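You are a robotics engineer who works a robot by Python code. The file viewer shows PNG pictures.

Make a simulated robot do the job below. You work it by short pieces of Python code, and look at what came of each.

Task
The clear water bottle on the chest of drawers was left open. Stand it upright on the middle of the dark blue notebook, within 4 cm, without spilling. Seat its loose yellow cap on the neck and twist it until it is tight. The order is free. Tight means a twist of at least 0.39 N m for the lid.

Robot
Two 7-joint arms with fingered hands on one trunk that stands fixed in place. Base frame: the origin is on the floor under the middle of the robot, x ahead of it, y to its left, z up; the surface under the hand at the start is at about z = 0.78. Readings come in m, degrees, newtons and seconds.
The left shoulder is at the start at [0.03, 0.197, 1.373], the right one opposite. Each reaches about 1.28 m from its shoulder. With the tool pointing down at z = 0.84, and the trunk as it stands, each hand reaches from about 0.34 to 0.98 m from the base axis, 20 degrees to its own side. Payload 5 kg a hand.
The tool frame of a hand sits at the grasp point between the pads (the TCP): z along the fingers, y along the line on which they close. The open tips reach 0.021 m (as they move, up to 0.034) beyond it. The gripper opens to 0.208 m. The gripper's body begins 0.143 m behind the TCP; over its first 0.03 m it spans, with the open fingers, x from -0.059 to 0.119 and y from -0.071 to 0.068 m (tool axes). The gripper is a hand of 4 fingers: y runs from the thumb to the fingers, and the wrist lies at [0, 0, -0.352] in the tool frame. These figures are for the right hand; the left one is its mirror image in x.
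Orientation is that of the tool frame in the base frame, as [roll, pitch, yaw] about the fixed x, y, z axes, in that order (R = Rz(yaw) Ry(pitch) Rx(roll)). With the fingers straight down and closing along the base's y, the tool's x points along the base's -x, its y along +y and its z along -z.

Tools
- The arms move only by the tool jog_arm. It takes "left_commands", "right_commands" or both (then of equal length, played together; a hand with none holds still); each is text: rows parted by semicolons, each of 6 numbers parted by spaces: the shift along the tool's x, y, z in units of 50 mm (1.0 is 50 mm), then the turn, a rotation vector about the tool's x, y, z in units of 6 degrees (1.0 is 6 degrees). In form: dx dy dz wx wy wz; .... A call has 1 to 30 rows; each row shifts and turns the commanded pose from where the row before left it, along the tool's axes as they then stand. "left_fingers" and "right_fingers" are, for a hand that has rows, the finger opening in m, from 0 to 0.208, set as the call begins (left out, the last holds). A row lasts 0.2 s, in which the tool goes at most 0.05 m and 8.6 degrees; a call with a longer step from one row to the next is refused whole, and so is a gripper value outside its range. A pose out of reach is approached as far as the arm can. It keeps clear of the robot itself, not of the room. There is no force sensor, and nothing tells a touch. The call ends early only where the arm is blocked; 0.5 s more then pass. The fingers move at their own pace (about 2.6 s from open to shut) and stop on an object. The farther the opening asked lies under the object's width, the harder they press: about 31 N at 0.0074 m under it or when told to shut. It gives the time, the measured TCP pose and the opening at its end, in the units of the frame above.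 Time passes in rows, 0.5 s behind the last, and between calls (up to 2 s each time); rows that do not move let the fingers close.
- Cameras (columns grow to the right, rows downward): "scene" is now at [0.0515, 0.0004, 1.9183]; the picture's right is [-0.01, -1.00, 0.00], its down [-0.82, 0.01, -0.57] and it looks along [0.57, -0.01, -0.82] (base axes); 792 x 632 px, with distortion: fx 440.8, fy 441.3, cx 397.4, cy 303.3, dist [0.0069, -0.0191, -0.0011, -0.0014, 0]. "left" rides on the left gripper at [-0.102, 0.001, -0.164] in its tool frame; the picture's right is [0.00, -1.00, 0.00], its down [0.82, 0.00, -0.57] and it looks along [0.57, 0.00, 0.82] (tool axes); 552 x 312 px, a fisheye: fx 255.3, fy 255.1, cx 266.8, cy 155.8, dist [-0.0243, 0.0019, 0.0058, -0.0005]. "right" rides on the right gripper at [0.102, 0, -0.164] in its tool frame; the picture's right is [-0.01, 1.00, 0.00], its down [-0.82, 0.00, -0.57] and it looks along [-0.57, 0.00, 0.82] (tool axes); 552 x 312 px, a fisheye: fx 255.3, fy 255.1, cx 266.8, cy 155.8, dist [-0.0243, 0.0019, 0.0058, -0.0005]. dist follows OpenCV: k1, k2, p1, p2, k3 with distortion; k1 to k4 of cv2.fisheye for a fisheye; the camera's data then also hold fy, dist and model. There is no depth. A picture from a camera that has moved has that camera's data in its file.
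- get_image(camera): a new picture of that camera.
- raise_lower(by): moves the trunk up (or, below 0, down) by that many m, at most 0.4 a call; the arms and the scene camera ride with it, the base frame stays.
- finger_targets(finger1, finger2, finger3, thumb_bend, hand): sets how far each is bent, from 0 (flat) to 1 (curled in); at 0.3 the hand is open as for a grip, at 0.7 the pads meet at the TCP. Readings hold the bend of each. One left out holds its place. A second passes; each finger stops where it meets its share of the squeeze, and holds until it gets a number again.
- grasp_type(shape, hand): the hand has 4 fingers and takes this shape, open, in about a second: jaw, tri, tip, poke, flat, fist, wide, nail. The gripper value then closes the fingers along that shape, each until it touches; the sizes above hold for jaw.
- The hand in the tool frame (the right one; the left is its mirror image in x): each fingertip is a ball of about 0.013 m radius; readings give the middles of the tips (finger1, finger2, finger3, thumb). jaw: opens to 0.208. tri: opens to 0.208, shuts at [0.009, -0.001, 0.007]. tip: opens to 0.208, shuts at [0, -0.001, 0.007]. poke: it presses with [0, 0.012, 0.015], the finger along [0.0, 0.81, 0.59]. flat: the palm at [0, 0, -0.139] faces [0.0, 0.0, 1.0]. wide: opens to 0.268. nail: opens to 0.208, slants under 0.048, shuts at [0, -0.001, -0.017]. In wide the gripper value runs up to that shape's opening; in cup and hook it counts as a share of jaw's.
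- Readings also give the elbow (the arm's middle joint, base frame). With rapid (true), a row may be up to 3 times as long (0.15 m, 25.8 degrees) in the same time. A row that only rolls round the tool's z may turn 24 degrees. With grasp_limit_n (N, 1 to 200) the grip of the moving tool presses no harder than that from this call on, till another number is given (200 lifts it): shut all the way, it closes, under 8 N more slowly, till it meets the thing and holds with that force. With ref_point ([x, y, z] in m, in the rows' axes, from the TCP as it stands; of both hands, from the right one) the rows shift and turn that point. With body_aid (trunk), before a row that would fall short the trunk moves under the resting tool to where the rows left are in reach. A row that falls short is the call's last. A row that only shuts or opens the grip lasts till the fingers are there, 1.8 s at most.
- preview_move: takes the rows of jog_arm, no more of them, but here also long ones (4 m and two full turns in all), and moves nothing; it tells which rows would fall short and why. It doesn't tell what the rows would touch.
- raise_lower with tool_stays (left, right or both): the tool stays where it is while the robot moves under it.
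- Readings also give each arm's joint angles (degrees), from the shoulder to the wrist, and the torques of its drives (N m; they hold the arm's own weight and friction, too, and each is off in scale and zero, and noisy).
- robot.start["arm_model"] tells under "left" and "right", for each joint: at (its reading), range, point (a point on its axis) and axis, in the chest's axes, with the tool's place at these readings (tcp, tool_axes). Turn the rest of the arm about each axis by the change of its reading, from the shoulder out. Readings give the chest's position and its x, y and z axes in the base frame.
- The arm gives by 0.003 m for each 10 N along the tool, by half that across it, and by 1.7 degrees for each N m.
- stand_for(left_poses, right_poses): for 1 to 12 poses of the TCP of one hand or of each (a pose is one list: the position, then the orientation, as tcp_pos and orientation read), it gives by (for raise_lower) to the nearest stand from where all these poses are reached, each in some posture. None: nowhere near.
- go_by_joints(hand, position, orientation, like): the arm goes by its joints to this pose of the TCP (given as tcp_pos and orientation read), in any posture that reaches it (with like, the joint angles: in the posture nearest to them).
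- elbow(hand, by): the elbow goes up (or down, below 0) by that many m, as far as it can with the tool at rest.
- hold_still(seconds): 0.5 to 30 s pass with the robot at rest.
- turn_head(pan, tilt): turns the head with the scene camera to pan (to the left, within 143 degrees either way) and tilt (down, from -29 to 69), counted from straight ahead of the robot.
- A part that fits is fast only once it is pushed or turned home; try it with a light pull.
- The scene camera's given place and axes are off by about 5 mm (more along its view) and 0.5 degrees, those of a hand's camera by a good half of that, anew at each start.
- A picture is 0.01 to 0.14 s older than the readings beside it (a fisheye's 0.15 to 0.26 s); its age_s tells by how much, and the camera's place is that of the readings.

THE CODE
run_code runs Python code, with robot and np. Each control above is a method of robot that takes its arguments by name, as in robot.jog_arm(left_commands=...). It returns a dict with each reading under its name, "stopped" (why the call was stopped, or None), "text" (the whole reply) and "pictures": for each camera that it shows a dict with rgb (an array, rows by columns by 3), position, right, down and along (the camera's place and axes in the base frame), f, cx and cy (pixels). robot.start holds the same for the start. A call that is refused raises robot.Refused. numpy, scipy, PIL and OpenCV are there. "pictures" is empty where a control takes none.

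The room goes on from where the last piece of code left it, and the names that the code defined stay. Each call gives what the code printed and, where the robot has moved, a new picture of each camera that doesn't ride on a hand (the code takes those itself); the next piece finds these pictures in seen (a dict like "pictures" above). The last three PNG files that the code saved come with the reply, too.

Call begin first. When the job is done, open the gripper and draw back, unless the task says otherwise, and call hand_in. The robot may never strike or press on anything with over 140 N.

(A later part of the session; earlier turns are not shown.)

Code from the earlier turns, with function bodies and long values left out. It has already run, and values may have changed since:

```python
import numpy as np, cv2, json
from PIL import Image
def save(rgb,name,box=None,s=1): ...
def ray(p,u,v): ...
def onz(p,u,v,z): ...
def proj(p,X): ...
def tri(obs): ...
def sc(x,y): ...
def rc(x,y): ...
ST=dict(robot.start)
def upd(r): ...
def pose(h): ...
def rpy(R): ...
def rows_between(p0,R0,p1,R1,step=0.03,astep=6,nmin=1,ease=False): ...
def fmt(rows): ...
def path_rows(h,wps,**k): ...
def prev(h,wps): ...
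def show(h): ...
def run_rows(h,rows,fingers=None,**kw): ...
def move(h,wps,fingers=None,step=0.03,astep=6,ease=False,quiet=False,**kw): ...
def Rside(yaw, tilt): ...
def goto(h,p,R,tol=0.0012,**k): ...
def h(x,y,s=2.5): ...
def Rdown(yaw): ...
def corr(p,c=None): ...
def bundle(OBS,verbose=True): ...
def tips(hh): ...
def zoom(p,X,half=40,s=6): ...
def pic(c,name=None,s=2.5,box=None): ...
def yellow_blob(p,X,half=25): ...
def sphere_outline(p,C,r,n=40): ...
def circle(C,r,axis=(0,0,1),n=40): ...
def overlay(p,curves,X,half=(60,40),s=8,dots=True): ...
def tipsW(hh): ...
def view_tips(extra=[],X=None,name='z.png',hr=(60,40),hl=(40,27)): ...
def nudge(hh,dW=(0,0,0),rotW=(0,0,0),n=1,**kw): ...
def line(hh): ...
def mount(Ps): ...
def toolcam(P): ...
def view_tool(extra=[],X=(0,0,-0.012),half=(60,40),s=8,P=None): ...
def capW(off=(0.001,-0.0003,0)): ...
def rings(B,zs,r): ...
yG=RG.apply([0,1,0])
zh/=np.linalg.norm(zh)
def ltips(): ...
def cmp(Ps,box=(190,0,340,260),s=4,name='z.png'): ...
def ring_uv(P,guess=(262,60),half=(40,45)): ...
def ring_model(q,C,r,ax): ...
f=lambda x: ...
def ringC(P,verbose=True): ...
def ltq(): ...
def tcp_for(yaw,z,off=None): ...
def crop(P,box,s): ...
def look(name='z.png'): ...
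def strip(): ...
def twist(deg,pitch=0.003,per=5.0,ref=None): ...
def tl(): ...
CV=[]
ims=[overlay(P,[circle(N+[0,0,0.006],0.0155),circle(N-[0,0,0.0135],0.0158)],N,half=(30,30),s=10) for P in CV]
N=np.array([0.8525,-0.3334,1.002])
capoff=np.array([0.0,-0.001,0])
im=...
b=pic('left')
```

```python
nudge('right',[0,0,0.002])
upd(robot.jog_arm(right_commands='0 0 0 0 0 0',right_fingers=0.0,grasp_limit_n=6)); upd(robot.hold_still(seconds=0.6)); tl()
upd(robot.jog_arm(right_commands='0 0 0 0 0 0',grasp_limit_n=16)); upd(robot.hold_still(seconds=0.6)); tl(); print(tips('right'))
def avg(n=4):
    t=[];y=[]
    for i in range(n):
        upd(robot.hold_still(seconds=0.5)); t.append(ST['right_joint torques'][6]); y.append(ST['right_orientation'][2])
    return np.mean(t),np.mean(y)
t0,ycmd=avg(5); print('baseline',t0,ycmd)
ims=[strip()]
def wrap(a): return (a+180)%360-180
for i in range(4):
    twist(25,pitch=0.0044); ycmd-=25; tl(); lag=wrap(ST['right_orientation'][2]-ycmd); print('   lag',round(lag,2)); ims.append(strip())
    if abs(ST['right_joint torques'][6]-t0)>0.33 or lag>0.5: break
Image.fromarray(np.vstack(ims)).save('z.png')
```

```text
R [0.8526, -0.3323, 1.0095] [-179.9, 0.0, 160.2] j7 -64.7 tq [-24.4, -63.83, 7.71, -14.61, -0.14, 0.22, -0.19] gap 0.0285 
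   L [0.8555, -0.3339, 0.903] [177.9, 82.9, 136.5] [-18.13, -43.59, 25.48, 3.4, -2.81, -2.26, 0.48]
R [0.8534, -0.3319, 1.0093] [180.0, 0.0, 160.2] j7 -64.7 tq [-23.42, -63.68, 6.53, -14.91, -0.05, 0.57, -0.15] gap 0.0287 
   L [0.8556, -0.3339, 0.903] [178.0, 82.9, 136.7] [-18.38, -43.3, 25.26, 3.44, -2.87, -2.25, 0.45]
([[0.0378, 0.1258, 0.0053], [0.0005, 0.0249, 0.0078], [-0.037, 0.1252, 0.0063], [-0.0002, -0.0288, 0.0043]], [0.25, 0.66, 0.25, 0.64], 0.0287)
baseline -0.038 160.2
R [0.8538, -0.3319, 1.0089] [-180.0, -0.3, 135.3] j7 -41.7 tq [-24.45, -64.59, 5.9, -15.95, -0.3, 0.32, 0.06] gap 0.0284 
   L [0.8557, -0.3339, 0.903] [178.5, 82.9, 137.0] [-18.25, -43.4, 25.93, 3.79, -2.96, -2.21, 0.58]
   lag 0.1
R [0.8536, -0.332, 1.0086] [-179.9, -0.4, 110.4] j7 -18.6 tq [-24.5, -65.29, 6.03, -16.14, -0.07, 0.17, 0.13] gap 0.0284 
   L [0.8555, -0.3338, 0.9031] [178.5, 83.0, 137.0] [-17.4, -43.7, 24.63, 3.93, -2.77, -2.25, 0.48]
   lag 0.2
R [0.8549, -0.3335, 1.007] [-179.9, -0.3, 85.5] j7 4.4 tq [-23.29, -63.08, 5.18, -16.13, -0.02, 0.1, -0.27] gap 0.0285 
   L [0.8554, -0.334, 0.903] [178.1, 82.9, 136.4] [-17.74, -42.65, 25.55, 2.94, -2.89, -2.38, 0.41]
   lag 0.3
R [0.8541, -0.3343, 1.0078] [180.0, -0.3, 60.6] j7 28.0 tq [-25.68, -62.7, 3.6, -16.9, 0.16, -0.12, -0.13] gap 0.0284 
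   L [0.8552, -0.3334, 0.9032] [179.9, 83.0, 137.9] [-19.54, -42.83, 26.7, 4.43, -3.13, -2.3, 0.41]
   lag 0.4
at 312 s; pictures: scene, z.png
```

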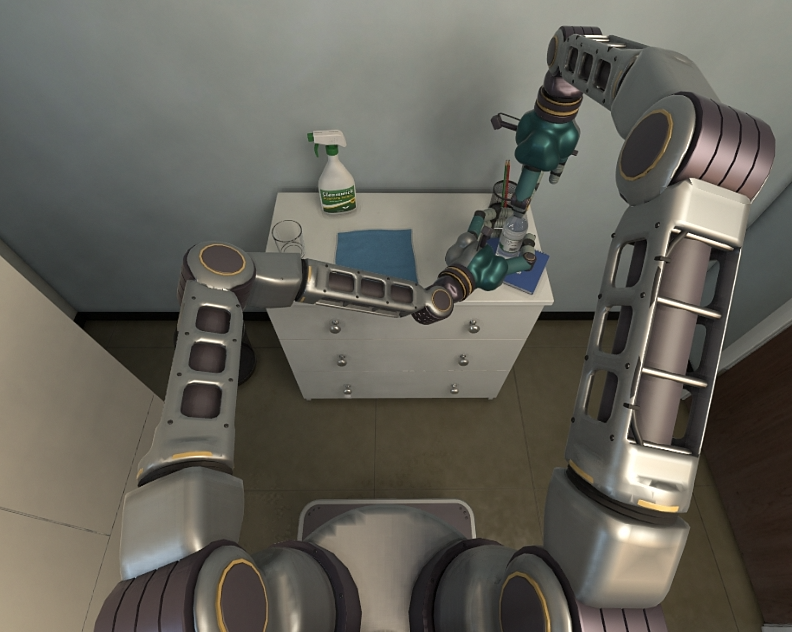

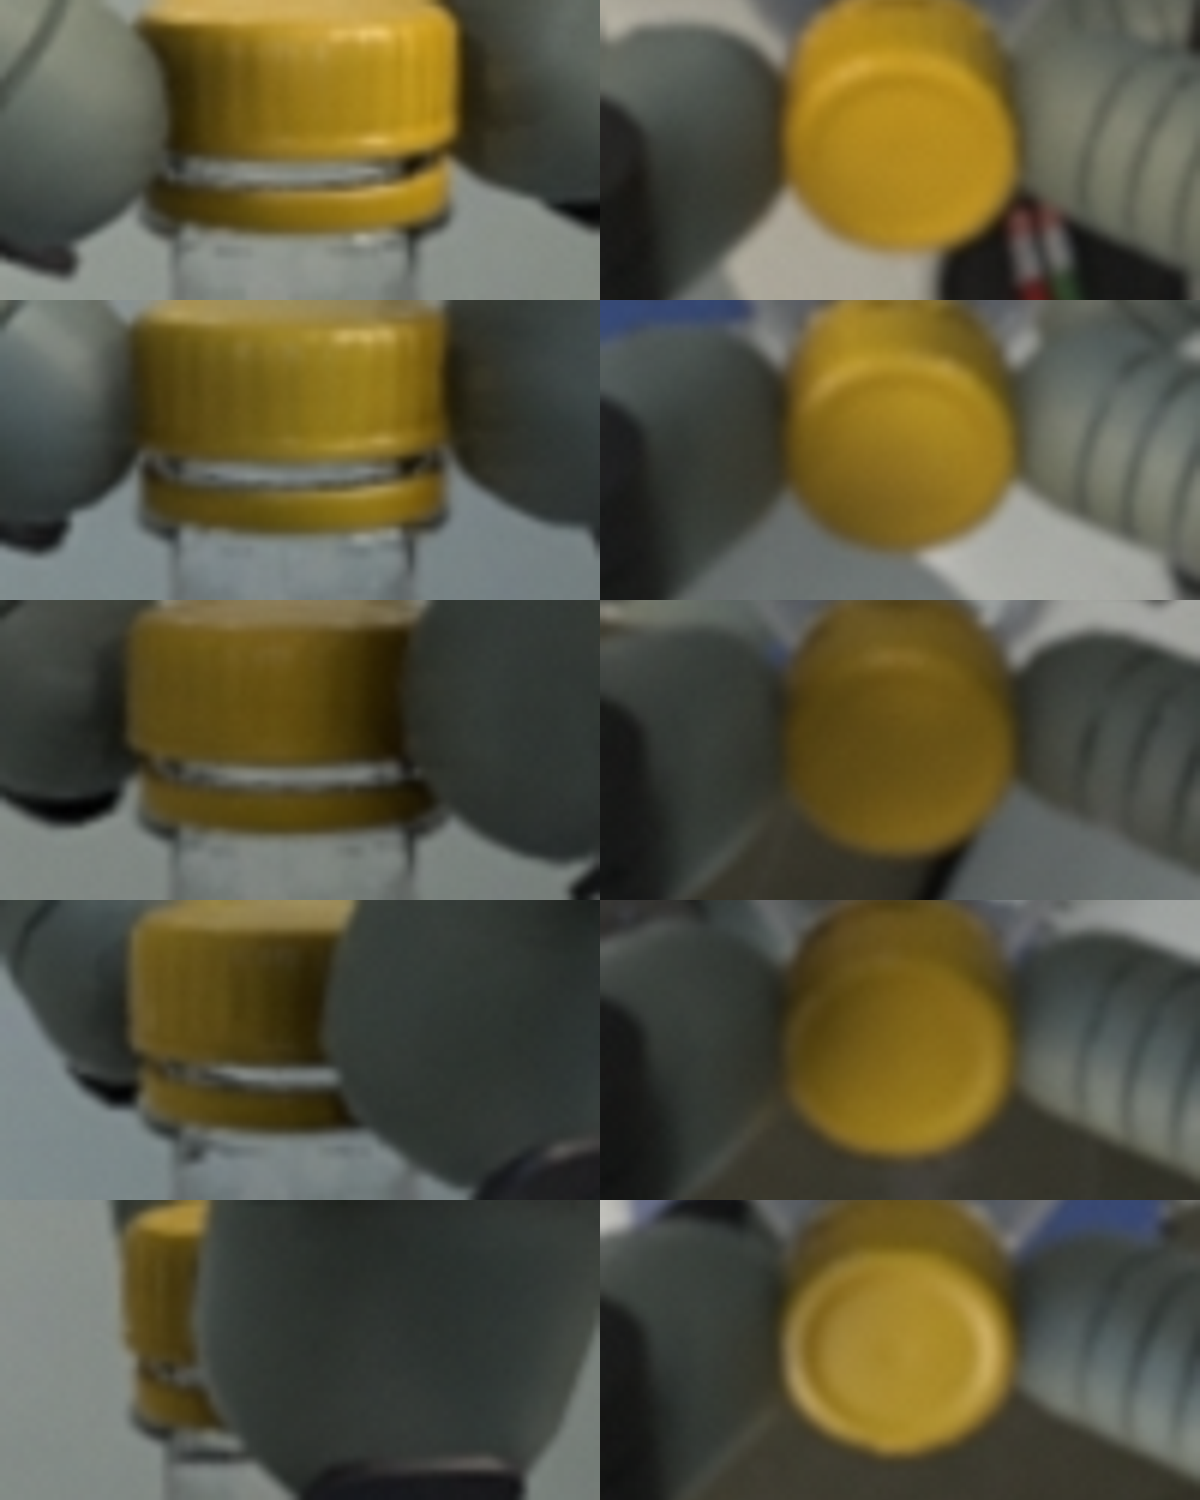

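```python
ims=[]
for i in range(6):
    twist(15,pitch=0.0044); ycmd-=15; tl(); t,y=avg(2); lag=wrap(y-ycmd); print('   torque',round(t-t0,2),'lag',round(lag,2)); ims.append(strip())
    if abs(t-t0)>0.25 or lag>0.9: break
Image.fromarray(np.vstack(ims)).save('z.png')
```

```text
R [0.8543, -0.3343, 1.0074] [180.0, 0.0, 45.7] j7 41.8 tq [-24.86, -58.25, 3.39, -18.23, 0.38, -0.92, 0.12] gap 0.0282 
   L [0.856, -0.3319, 0.9041] [-177.5, 83.0, 140.5] [-21.38, -42.34, 26.14, 5.78, -3.31, -1.91, 0.22]
   torque 0.1 lag 0.6
R [0.8542, -0.3347, 1.0071] [-179.8, 0.2, 30.6] j7 55.4 tq [-27.13, -62.06, 3.03, -18.93, 0.21, -1.83, 0.05] gap 0.0279 
   L [0.8572, -0.3323, 0.9038] [-176.9, 82.8, 141.2] [-21.55, -41.99, 26.18, 6.33, -3.58, -1.39, 0.1]
   torque 0.1 lag 0.5
R [0.8519, -0.3342, 1.0081] [-179.6, 0.3, 15.3] j7 69.2 tq [-27.41, -63.53, 1.91, -18.84, 0.34, -3.17, 0.02] gap 0.0276 
   L [0.8581, -0.3319, 0.9033] [-174.3, 82.7, 143.9] [-22.01, -40.6, 26.01, 8.11, -3.94, -0.81, -0.08]
   torque 0.12 lag 0.35
R [0.8518, -0.3332, 1.0065] [179.8, 0.1, 0.3] j7 83.4 tq [-24.29, -62.03, -1.36, -20.88, -0.25, -4.3, -0.14] gap 0.0269 
   L [0.8595, -0.3324, 0.9036] [-174.1, 82.5, 144.3] [-20.9, -40.66, 23.3, 9.45, -3.73, -0.74, -0.14]
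   torque 0.08 lag 0.2
R [0.851, -0.3325, 1.0054] [-179.9, 0.5, -14.9] j7 97.0 tq [-24.72, -61.7, -0.97, -21.7, -0.28, -4.15, -0.03] gap 0.0255 
   L [0.86, -0.3345, 0.9032] [-175.3, 82.6, 143.2] [-20.51, -39.84, 23.41, 9.47, -3.72, -0.76, -0.07]
   torque 0.11 lag -0.1
R [0.8514, -0.331, 1.0066] [-179.7, 0.3, -30.0] j7 110.7 tq [-22.85, -62.74, -1.36, -20.4, -0.83, -3.78, -0.14] gap 0.0189 
   L [0.8597, -0.3341, 0.9046] [-178.3, 82.7, 140.3] [-18.6, -40.97, 22.28, 8.52, -3.08, -1.23, 0.14]
   torque 0.05 lag -0.1
at 325 s; pictures: scene, z.png
```

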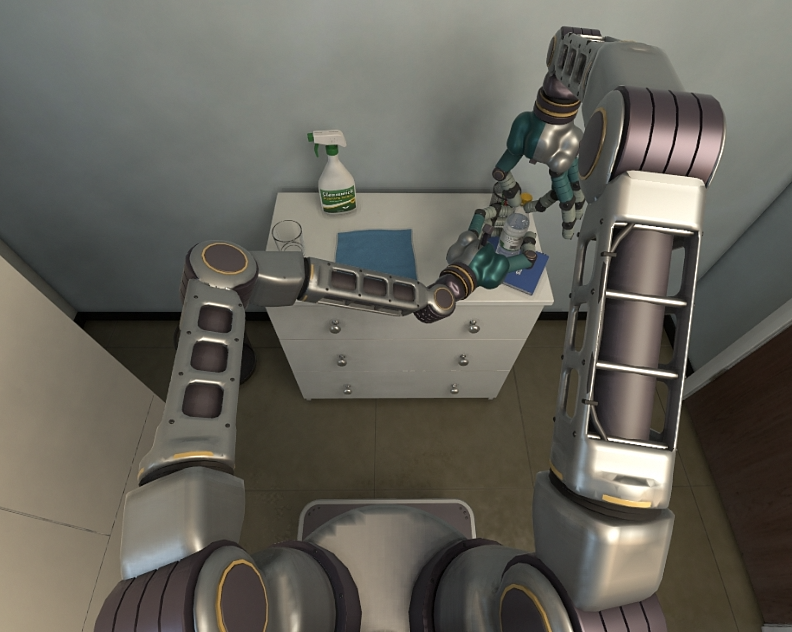

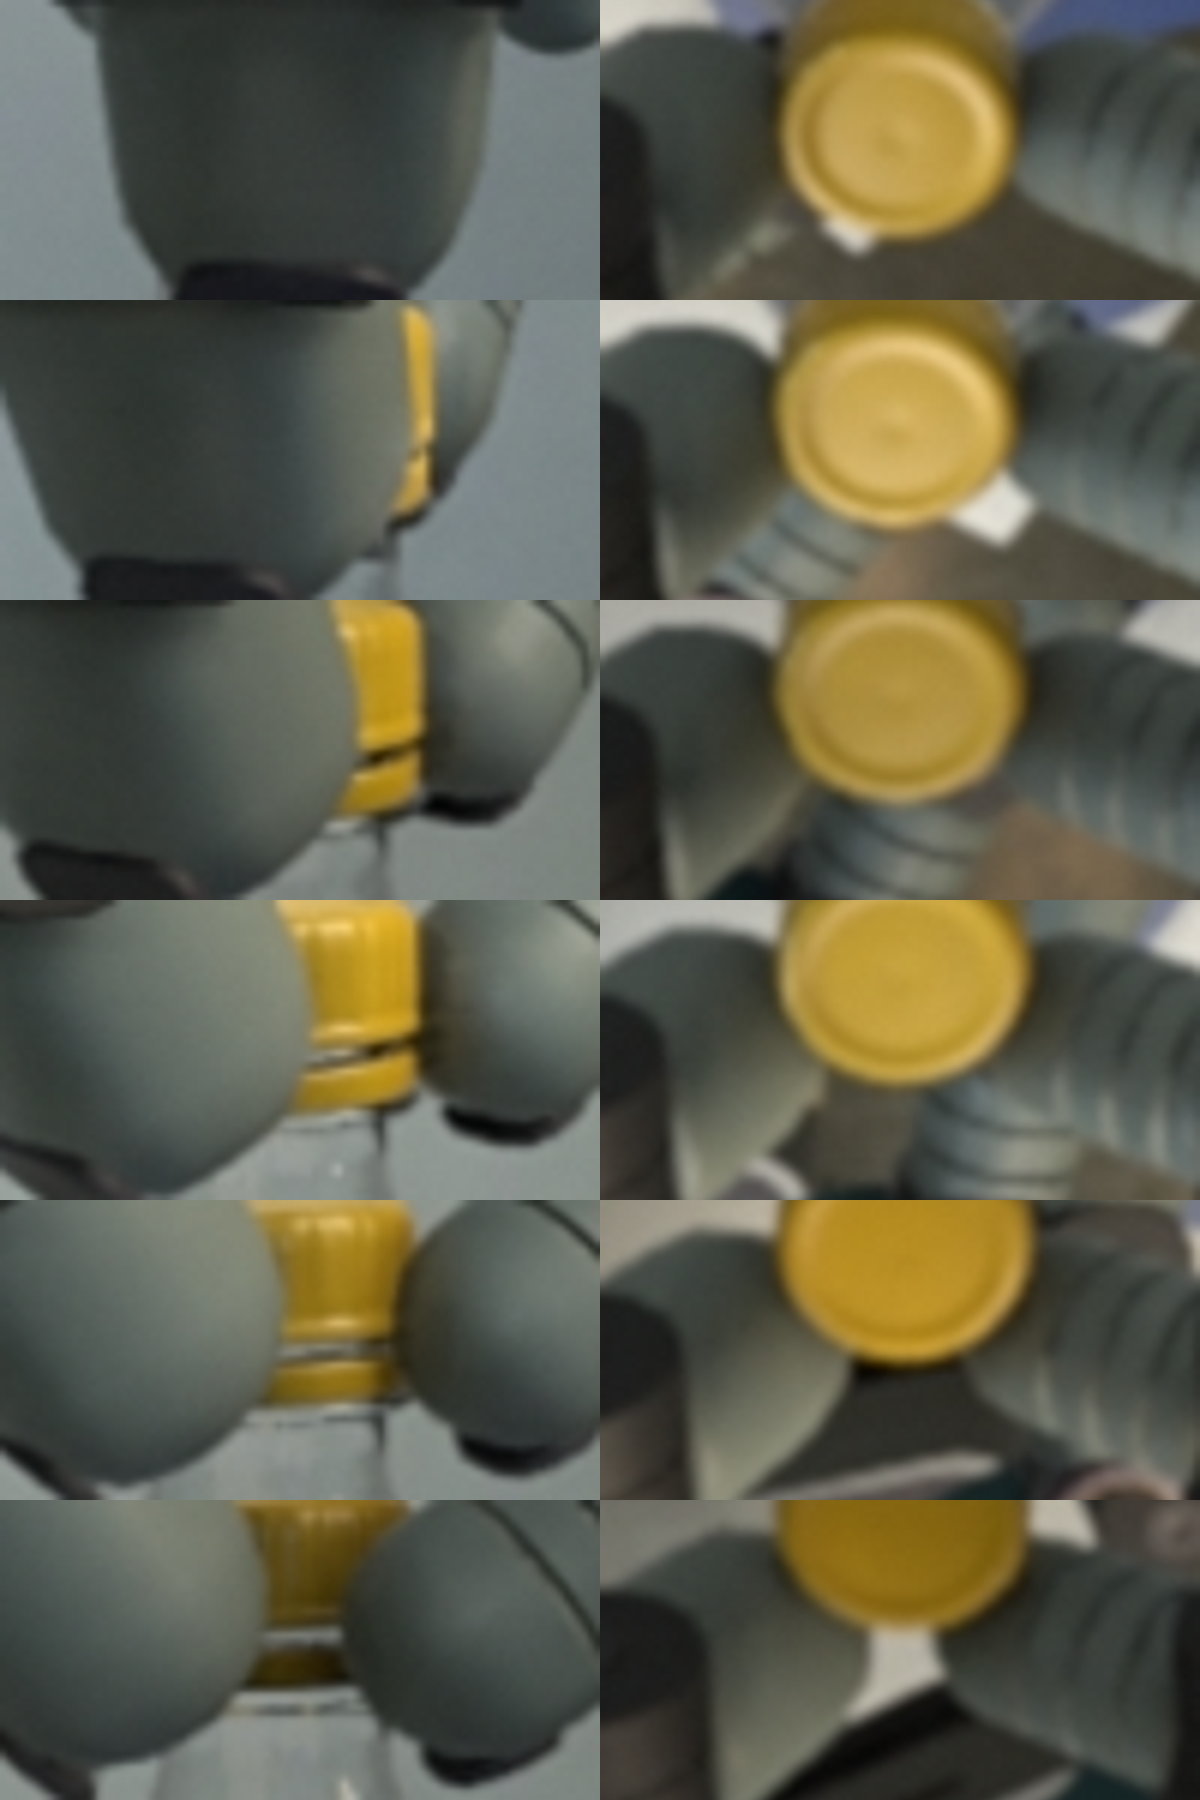

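```python
upd(robot.jog_arm(right_commands='0 0 0 0 0 0',right_fingers=0.05)); upd(robot.hold_still(seconds=1.0)); tl(); ltips()
a=pic('right','r.png',2); b=pic('left','l.png',2); s_=pic('scene','s.png',5,(420,100,620,300))
```

```text
R [0.8545, -0.3333, 1.0061] [-179.7, 0.0, -30.0] j7 110.6 tq [-24.45, -60.1, 0.66, -17.63, -0.37, 0.66, -0.12] gap 0.051 
   L [0.8541, -0.3326, 0.9043] [177.2, 83.2, 135.4] [-18.8, -42.8, 26.0, 3.01, -3.03, -2.09, 0.48]
[0.8541, -0.3326, 0.9043] [177.2, 83.2, 135.4] [[-0.0369, 0.0342, 0.0072], [-0.0003, 0.0376, 0.0082], [0.0371, 0.0372, 0.008], [-0.0004, -0.0439, 0.0064]] 0.0524 tq [-18.8, -42.8, 26.0, 3.01, -3.03, -2.09, 0.48] | right gap 0.051
at 327 s; pictures: scene, r.png, l.png, s.png
```

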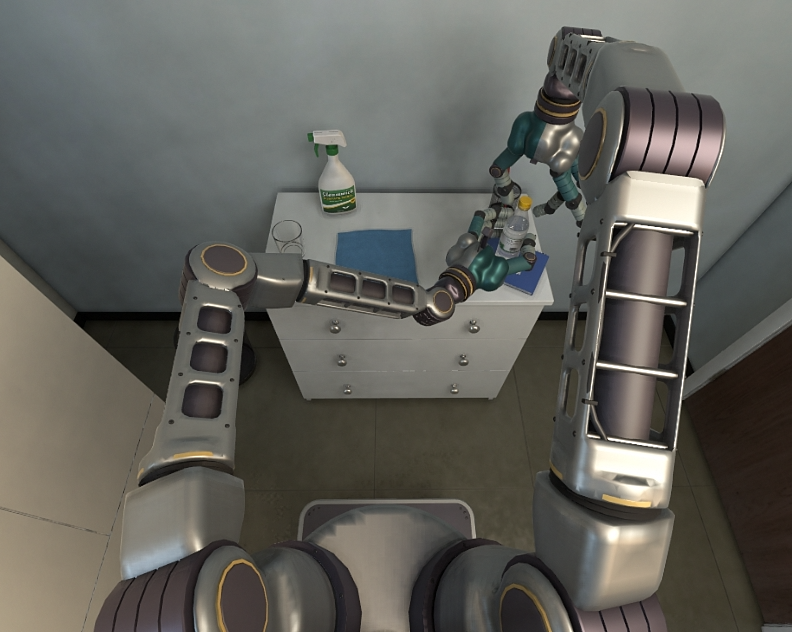

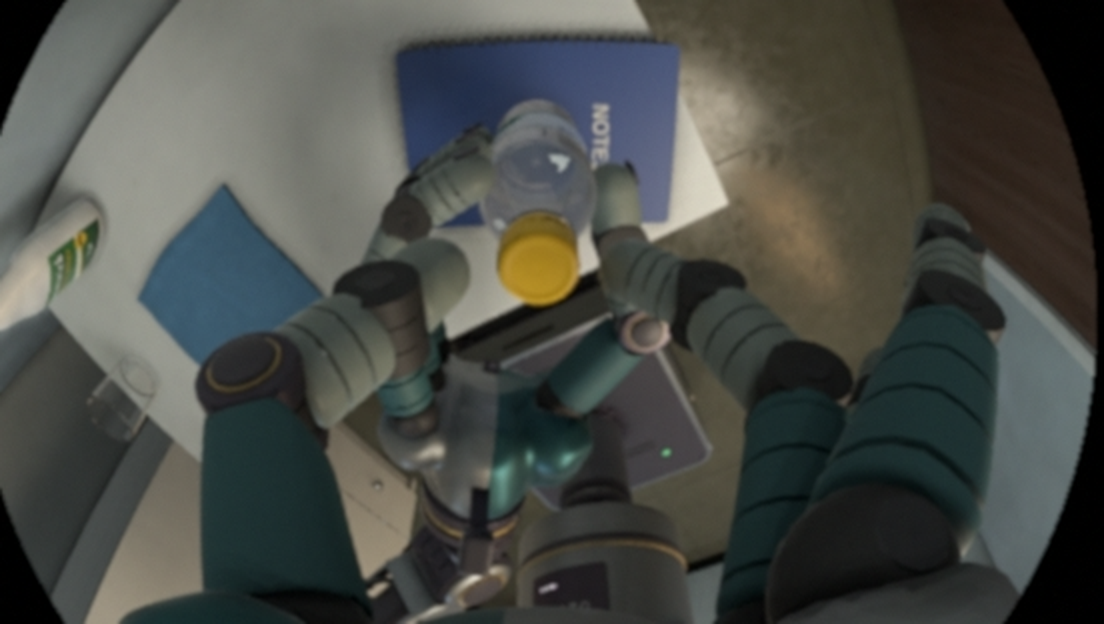

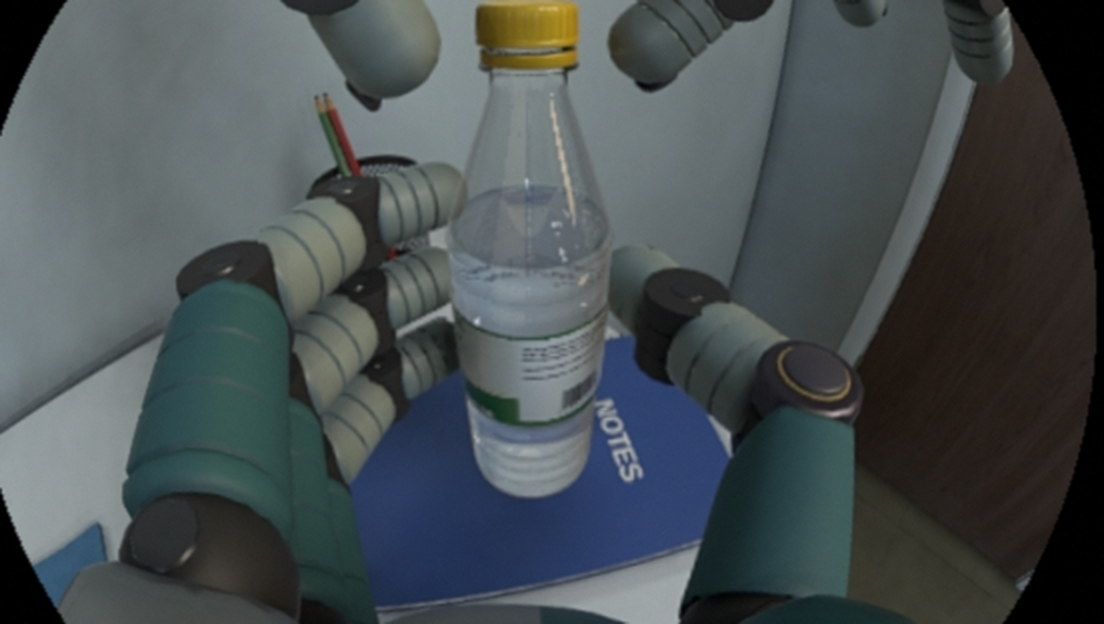

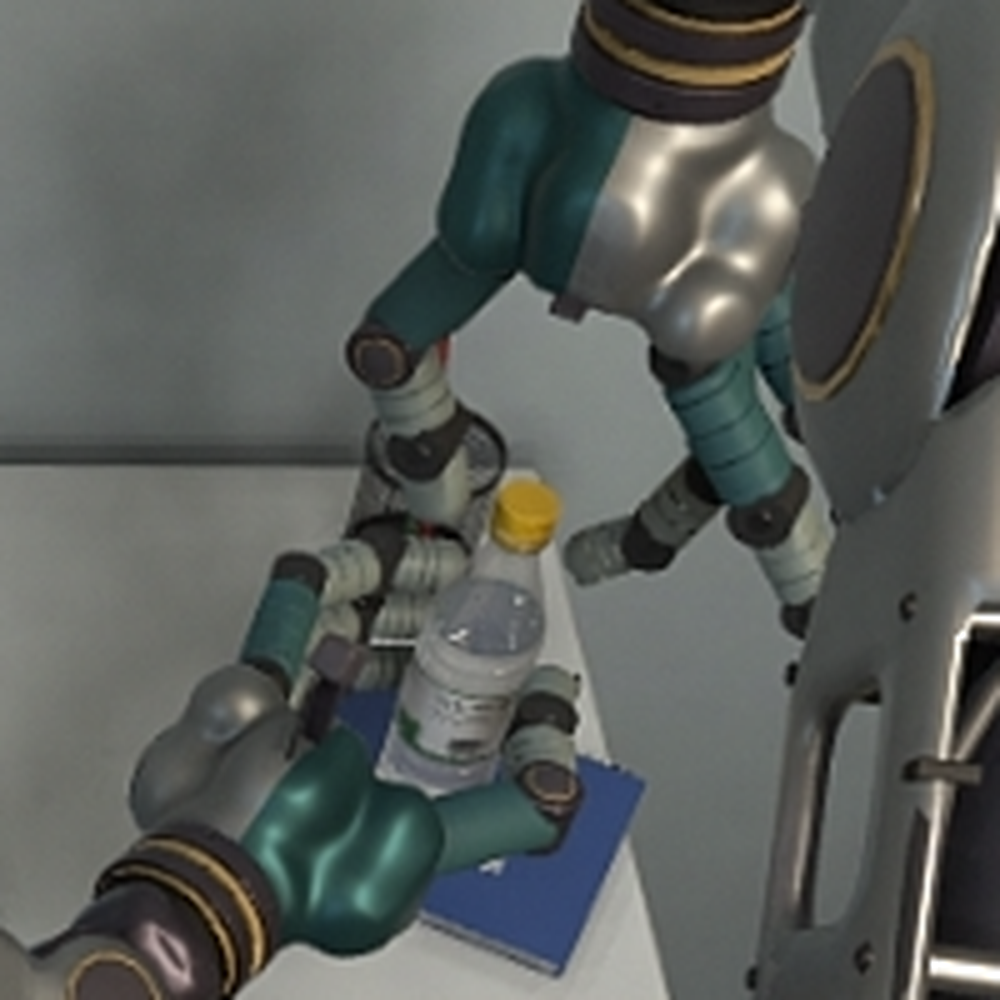

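```python
nudge('right',[0,0,0.085],n=5)
upd(robot.jog_arm(left_commands='0 0 0 0 0 0',grasp_limit_n=6)); 
upd(robot.jog_arm(left_commands='0 0 0 0 0 0',left_fingers=0.064)); upd(robot.hold_still(seconds=0.5))
upd(robot.jog_arm(left_commands='0 0 0 0 0 0',left_fingers=0.076)); upd(robot.hold_still(seconds=1.5)); ltips()
b=pic('left','l.png',2)
CV=[]
for yaw in (-30,55,135):
    goto('right',[N[0],N[1],1.088],Rdown(yaw),astep=8)
    upd(robot.hold_still(seconds=0.6)); P=pic('right'); CV.append(P)
def capfit(Ps,X):
    obs=[]
    for P in Ps:
        c,w,hh=yellow_blob(P,X); obs.append((corr(P),c[0],c[1]))
    return tri(obs)
print(capfit(CV,N))
ims=[overlay(P,[circle(N+[0,0,0.005],0.0155),circle(N-[0,0,0.0135],0.0158)],N,half=(30,30),s=10) for P in CV]
Image.fromarray(np.hstack(ims)).save('z.png')
```

```text
[0.8547, -0.3334, 0.9026] [178.9, 83.2, 137.4] [[-0.0366, 0.0515, 0.0078], [-0.0004, 0.0503, 0.0079], [0.0369, 0.0499, 0.0078], [-0.0004, -0.0544, 0.0049]] 0.0767 tq [-19.68, -45.55, 28.25, 3.48, -3.34, -2.89, 0.39] | right gap 0.051
right [0.8517, -0.3329, 1.0879] [-179.6, 0.0, -29.7] gap 0.051 q [-8.4, 47.6, -26.0, 54.0, -0.6, 77.5, 110.7] tq [-23.08, -57.69, 0.51, -17.48, -0.36, 0.71, -0.12] elbow [0.4089, -0.2651, 1.4961] chest [0.0062, -0.0011, 1.2069]
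right [0.8513, -0.3342, 1.0875] [180.0, -0.2, 54.7] gap 0.051 q [-1.6, 46.1, -10.4, 53.9, -12.7, 78.4, 32.0] tq [-23.73, -60.44, 2.84, -15.8, -0.08, 0.2, -0.08] elbow [0.4056, -0.2998, 1.4919] chest [0.0062, -0.0012, 1.2069]
right [0.8525, -0.3331, 1.0891] [179.9, 0.2, 135.1] gap 0.051 q [4.8, 45.9, 3.7, 53.9, -23.2, 79.8, -43.4] tq [-25.53, -61.11, 4.76, -15.63, -0.1, 0.3, -0.2] elbow [0.4028, -0.3271, 1.4797] chest [0.0062, -0.0011, 1.2069]
(array([ 0.8505, -0.3329,  1.0018]), [0.0005, 0.0005, 0.0007])
at 345 s; pictures: scene, l.png, z.png
```

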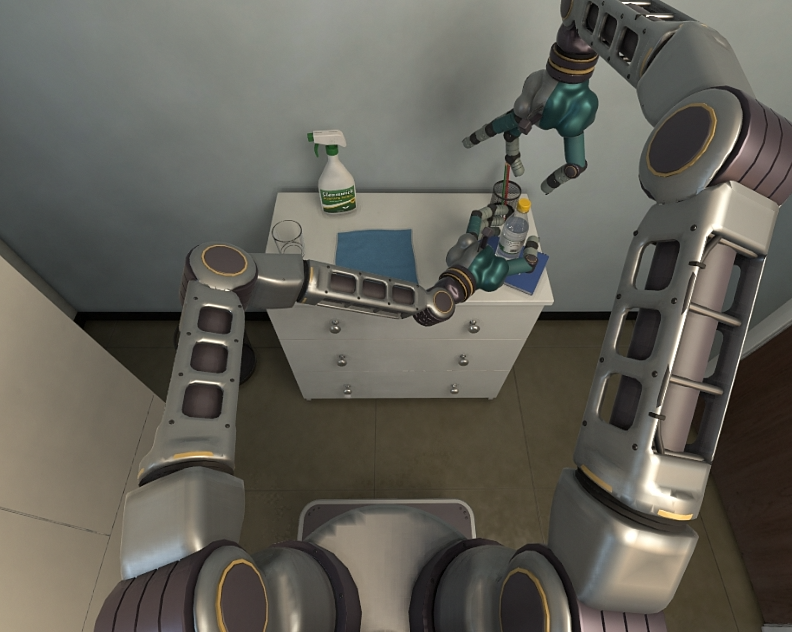

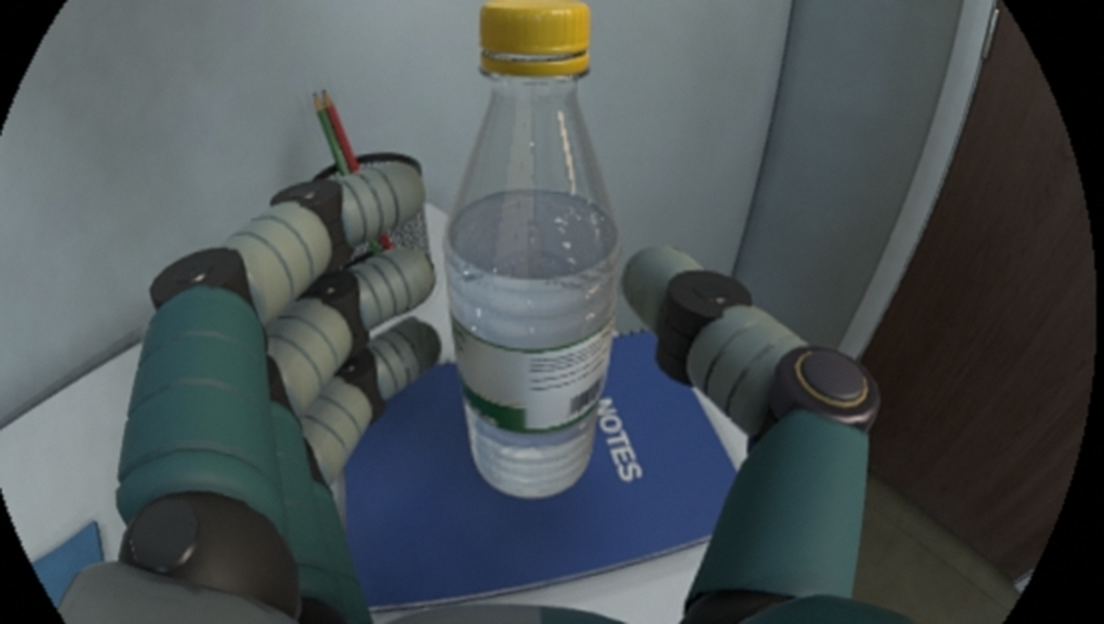

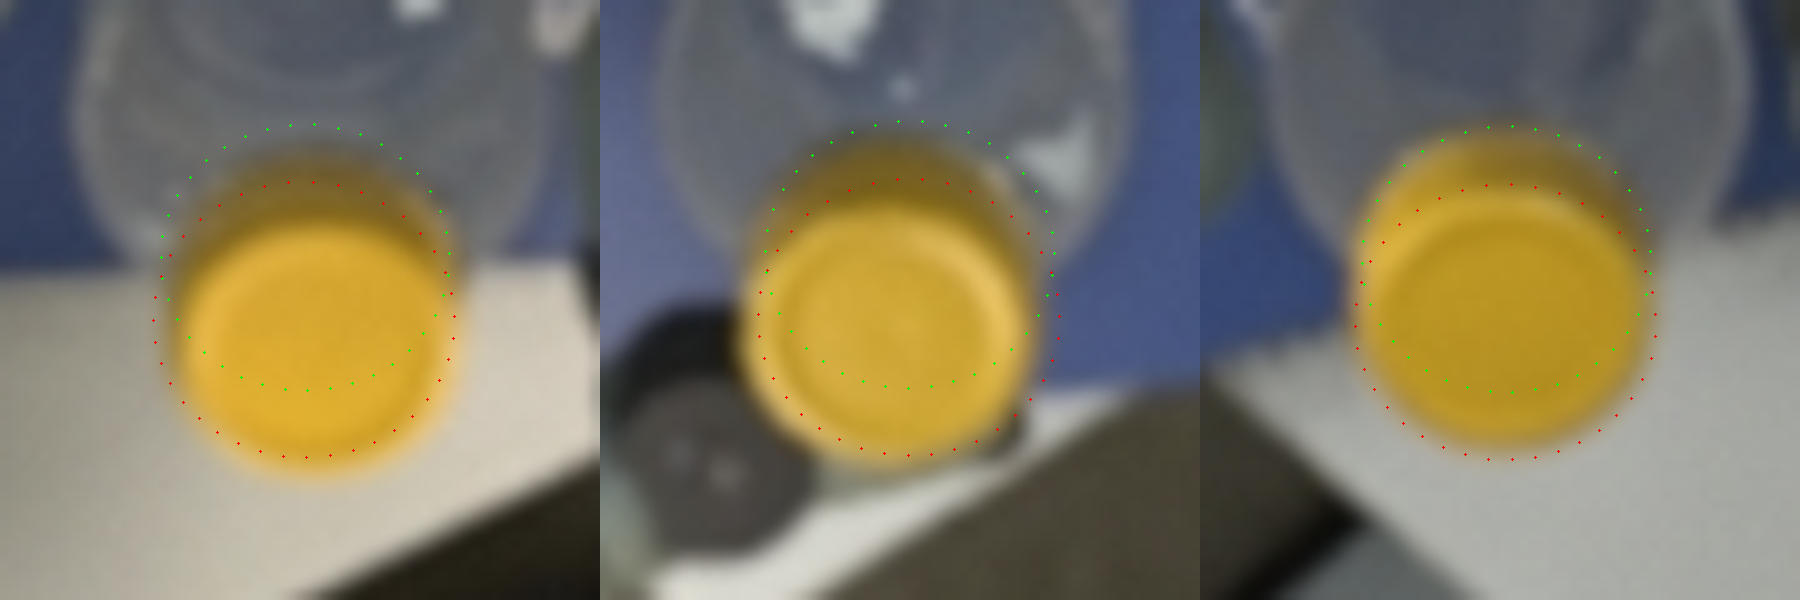

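```python
nudge('left',-0.0015*yG-0.001*zh)
upd(robot.jog_arm(left_commands='0 0 0 0 0 0',left_fingers=0.0,grasp_limit_n=4)); upd(robot.hold_still(seconds=0.8)); ltips(); P1=pic('left')
upd(robot.jog_arm(left_commands='0 0 0 0 0 0',grasp_limit_n=14)); upd(robot.hold_still(seconds=1.0)); ltips()
upd(robot.jog_arm(left_commands='0 0 0 0 0 0',grasp_limit_n=32)); upd(robot.hold_still(seconds=1.0)); ltips()
nudge('left',[0,0,-0.001]); upd(robot.hold_still(seconds=0.5)); ltips(); P2=pic('left')
cmp([b,P1,P2],box=(170,0,360,260),s=3,name='l.png')
CV=[]
for yaw in (135,50,190):
    goto('right',[N[0],N[1],1.088],Rdown(yaw),astep=8)
    upd(robot.hold_still(seconds=0.6)); P=pic('right'); CV.append(P)
X,res=capfit(CV,N); print(X,res)
```

```text
[0.8545, -0.3332, 0.9021] [178.4, 83.2, 137.1] [[-0.0368, 0.034, 0.0074], [0.0007, 0.0389, 0.0082], [0.0374, 0.0406, 0.0083], [0.0, -0.0471, 0.005]] 0.0576 tq [-19.02, -45.61, 27.8, 4.41, -3.6, -2.79, 0.38] | right gap 0.051
[0.8543, -0.3332, 0.9022] [178.5, 83.1, 137.0] [[-0.0367, 0.0315, 0.0081], [0.0001, 0.0374, 0.0079], [0.0367, 0.0387, 0.0081], [0.0001, -0.0453, 0.0042]] 0.054 tq [-19.13, -45.46, 27.22, 2.98, -3.4, -2.88, 0.49] | right gap 0.051
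[0.8544, -0.3332, 0.9022] [178.2, 83.1, 136.8] [[-0.0372, 0.0315, 0.0076], [-0.0002, 0.0366, 0.0082], [0.0374, 0.0381, 0.0081], [-0.0004, -0.0438, 0.0045]] 0.0527 tq [-18.97, -44.32, 26.68, 3.37, -3.28, -2.7, 0.37] | right gap 0.051
[0.8545, -0.3333, 0.9021] [177.9, 83.1, 136.3] [[-0.0372, 0.0315, 0.0076], [-0.0002, 0.0366, 0.0082], [0.0374, 0.0381, 0.0081], [-0.0004, -0.0438, 0.0045]] 0.0526 tq [-17.59, -43.05, 25.45, 3.54, -2.83, -2.36, 0.45] | right gap 0.051
right [0.8534, -0.3329, 1.0886] [179.9, 0.2, 134.6] gap 0.051 q [4.8, 46.0, 3.6, 53.7, -23.0, 80.0, -43.0] tq [-25.02, -62.41, 5.23, -16.46, 0.16, 0.29, 0.0] elbow [0.4068, -0.3273, 1.4803] chest [0.0061, -0.0011, 1.2069]
right [0.8526, -0.3345, 1.0878] [-179.8, -0.1, 50.0] gap 0.051 q [-1.3, 46.4, -10.1, 53.1, -12.7, 79.0, 36.6] tq [-24.43, -61.61, 2.02, -18.17, -0.33, 0.38, 0.14] elbow [0.4084, -0.2967, 1.4865] chest [0.0053, -0.0013, 1.2031]
right [0.8531, -0.3324, 1.087] [180.0, 0.0, -169.7] gap 0.051 q [9.2, 46.5, 13.5, 53.5, -30.2, 81.7, -95.5] tq [-23.23, -61.56, 6.76, -14.61, -0.02, 0.74, -0.01] elbow [0.4031, -0.3478, 1.4703] chest [0.0053, -0.0011, 1.2031]
[ 0.8487 -0.3323  1.0002] [0.0006, 0.0001, 0.0005]
at 364 s; pictures: scene, l.png
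```

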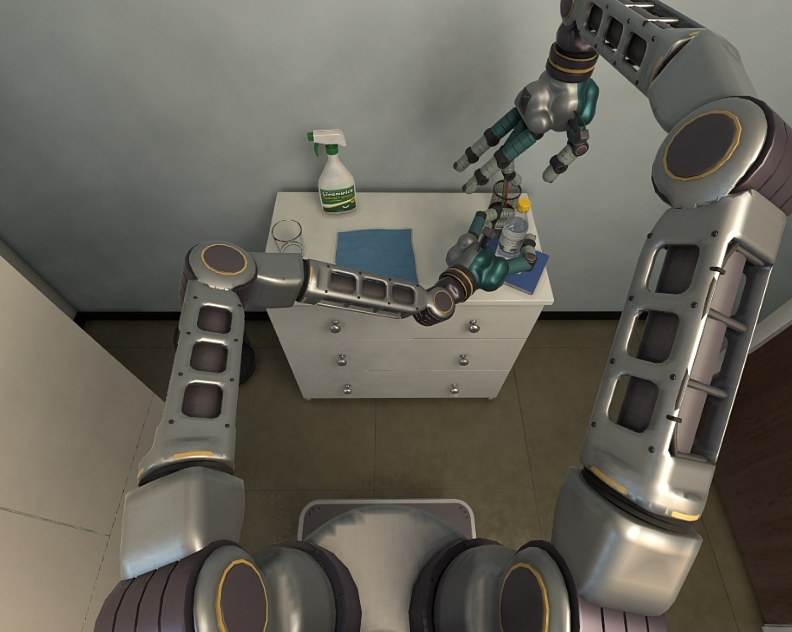

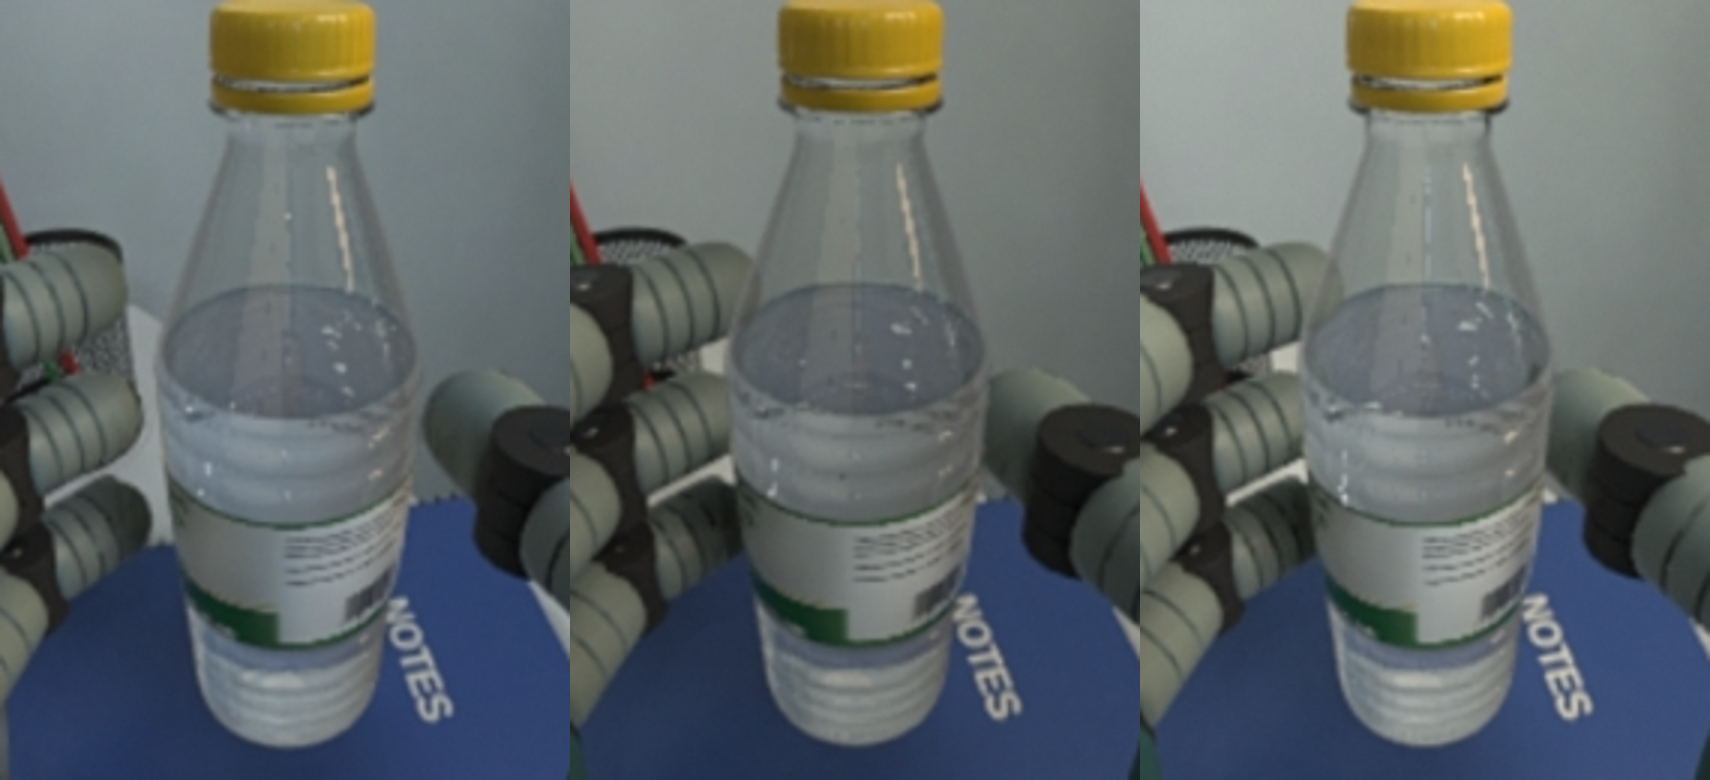

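```python
N=np.array([0.8493,-0.3325,1.001])
goto('right',tcp_for(145,1.085),Rdown(145),astep=8,fingers=0.044)
goto('right',tcp_for(145,1.04),Rdown(145),step=0.015)
goto('right',tcp_for(145,1.009),Rdown(145),step=0.008)
upd(robot.hold_still(seconds=0.6)); tl()
def look2(name='z.png'):
    im,a=view_tool([circle([0,-0.001,0.0005],.0155),circle([0,-0.001,0.014],.0155),circle([0,-0.001,0.019],.0158)],X=(0,0,0.007),s=8)
    b=pic('left')
    Image.fromarray(np.hstack([crop(b,(206,0,326,80),8),im])).save(name); return a,b
a,b=look2()
```

```text
right [0.8496, -0.331, 1.0845] [179.8, -0.2, 144.9] gap 0.0458 q [5.7, 45.8, 5.5, 54.3, -24.1, 80.1, -52.7] tq [-22.69, -63.57, 4.47, -16.32, -0.16, 0.52, -0.02] elbow [0.4012, -0.332, 1.4788] chest [0.0053, -0.0012, 1.2031]
right [0.8504, -0.331, 1.0391] [179.6, -0.2, 145.2] gap 0.0458 q [6.8, 46.6, 5.2, 58.2, -24.3, 75.1, -52.2] tq [-23.95, -63.85, 4.35, -15.28, -0.09, 0.38, -0.21] elbow [0.4063, -0.3384, 1.4713] chest [0.0053, -0.0012, 1.2031]
right [0.8496, -0.3328, 1.0089] [-180.0, -0.1, 144.7] gap 0.0458 q [7.2, 47.8, 4.6, 60.0, -24.7, 72.2, -51.2] tq [-23.07, -63.76, 5.6, -16.71, -0.1, 0.2, 0.02] elbow [0.4106, -0.339, 1.4621] chest [0.0053, -0.0012, 1.2031]
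R [0.8496, -0.3328, 1.0091] [179.9, -0.1, 144.7] j7 -51.2 tq [-24.11, -61.83, 4.84, -15.82, -0.12, 0.71, 0.09] gap 0.0458 
   L [0.8545, -0.333, 0.9019] [177.7, 83.1, 136.2] [-18.33, -43.0, 25.73, 3.36, -2.9, -2.34, 0.43]
at 370 s; pictures: scene, z.png
```

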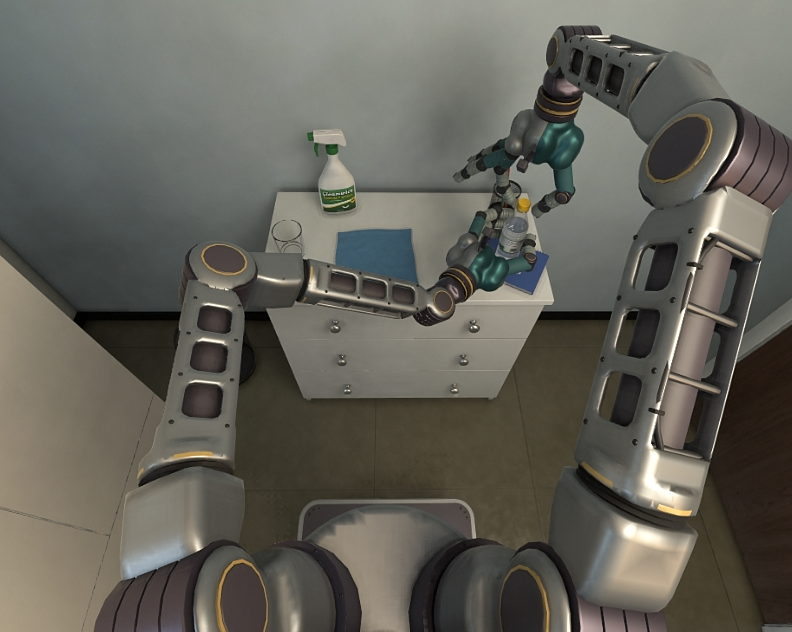

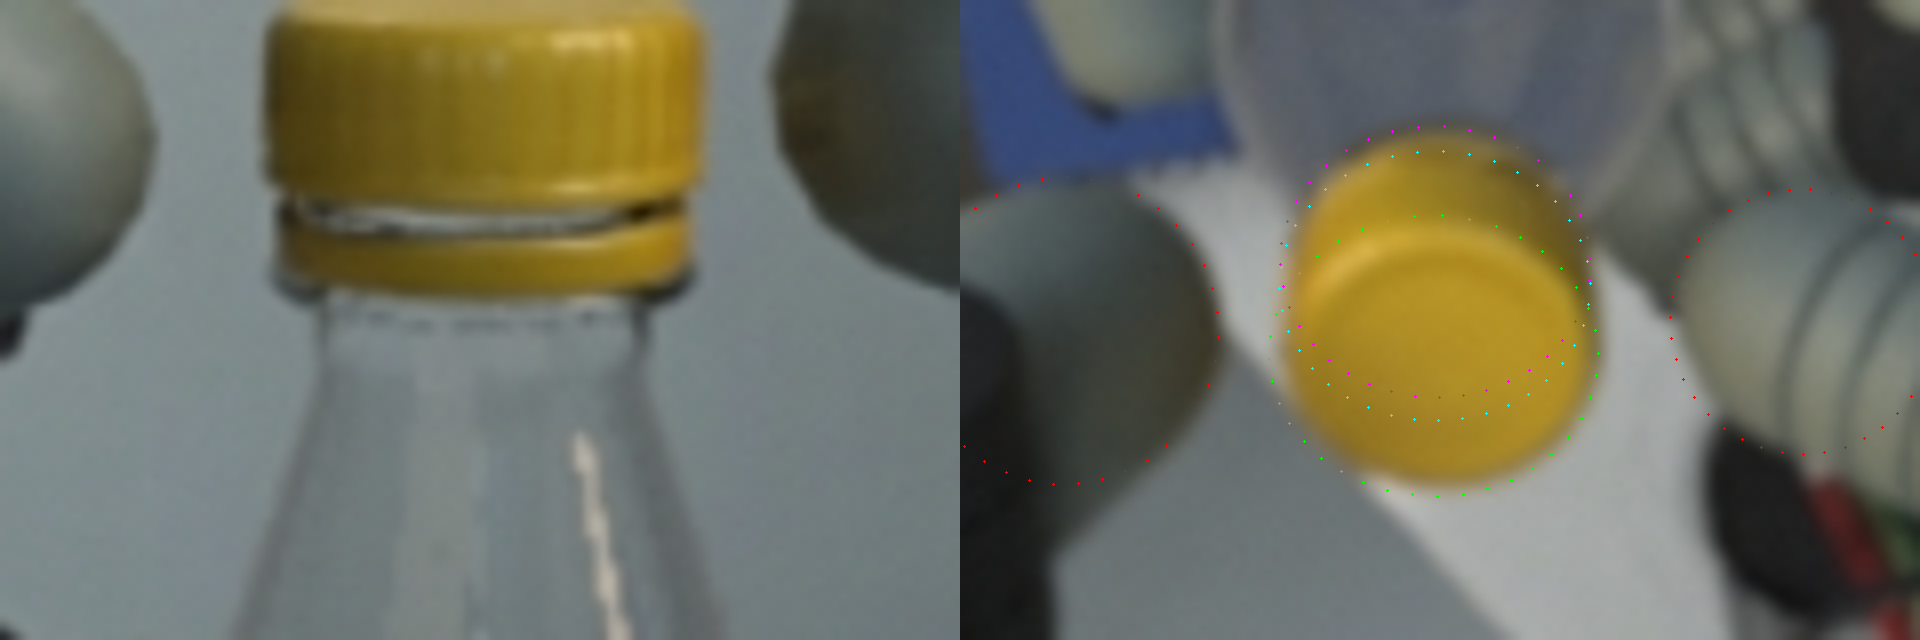

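```python
def sample(n=4):
    T=[];Y=[];LY=[]
    for i in range(n):
        upd(robot.hold_still(seconds=0.5)); T.append(ST['right_joint torques']); Y.append(ST['right_orientation'][2])
        zl=pose('left')[1].apply([0,0,1]); LY.append(np.degrees(np.arctan2(zl[1],zl[0])))
    return np.mean(T,0),np.mean(Y),np.mean(LY)
T0,y0,ly0=sample(8); print('free',T0,y0,ly0)
upd(robot.jog_arm(right_commands='0 0 0 0 0 0',right_fingers=0.0,grasp_limit_n=6)); upd(robot.hold_still(seconds=0.5))
upd(robot.jog_arm(right_commands='0 0 0 0 0 0',grasp_limit_n=200)); upd(robot.hold_still(seconds=1.0))
T1,y1,ly1=sample(4); print('gripped',T1,y1,ly1,tips('right'))
LOG=[(0,pic('left'),pic('right'))]; ycmd=y0; tot=0
def step(d=3,n=3):
    global ycmd,tot
    twist(d,pitch=0.004); ycmd-=d; tot+=d; first=ST['right_joint torques'][6]
    T,y,ly=sample(n); LOG.append((tot,pic('left'),pic('right')))
    side=np.hypot(T[4]-T1[4],T[5]-T1[5])/0.36
    print('turn',tot,'j7 first %.2f avg %.2f'%(first-T0[6],T[6]-T0[6]),'lag %.2f'%wrap(y-ycmd),'left yaw %.2f'%(ly0-ly),'side N %.1f'%side,'j5,j6',T[4:6],'gap',ST['right_finger_gap'],'tips x',ST['right_fingertips'][1][0],ST['right_fingertips'][3][0])
    return T[6]-T0[6],side
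for i in range(5):
    t,side=step()
    if t>0.6 or side>3: break
def sheet(L,name='z.png'):
    Image.fromarray(np.vstack([np.hstack([crop(l,(216,0,316,42),6),crop(r,(216,112,316,154),6)]) for _,l,r in L])).save(name)
sheet(LOG)
```

```text
free [-23.7387 -63.175    5.1612 -15.7425  -0.0088   0.2737  -0.0387] 144.7 -41.483238574939556
gripped [-24.6875 -64.45     5.6825 -16.3575  -0.0475   0.1575  -0.015 ] 144.8 -41.587605012723664 ([[0.0363, 0.124, 0.006], [0.0004, 0.0244, 0.0084], [-0.037, 0.1256, 0.0055], [0.0, -0.0275, 0.0047]], [0.25, 0.66, 0.25, 0.64], 0.0274)
turn 3 j7 first 0.18 avg 0.22 lag 0.50 left yaw 0.40 side N 0.4 j5,j6 [0.0733 0.22  ] gap 0.0274 tips x 0.0004 0.0
turn 6 j7 first 0.08 avg 0.17 lag 0.63 left yaw 0.47 side N 0.6 j5,j6 [-0.19    0.3367] gap 0.0271 tips x 0.0004 0.0
turn 9 j7 first 0.23 avg 0.22 lag 0.80 left yaw 0.40 side N 0.3 j5,j6 [0.05 0.13] gap 0.0271 tips x 0.0004 0.0
turn 12 j7 first 0.36 avg 0.12 lag 0.50 left yaw 0.57 side N 0.9 j5,j6 [-0.03    0.4933] gap 0.0272 tips x 0.0004 0.0
turn 15 j7 first 0.18 avg 0.20 lag 0.60 left yaw 0.57 side N 1.7 j5,j6 [-0.0533  0.7667] gap 0.0272 tips x 0.0004 0.0
at 391 s; pictures: scene, z.png
```

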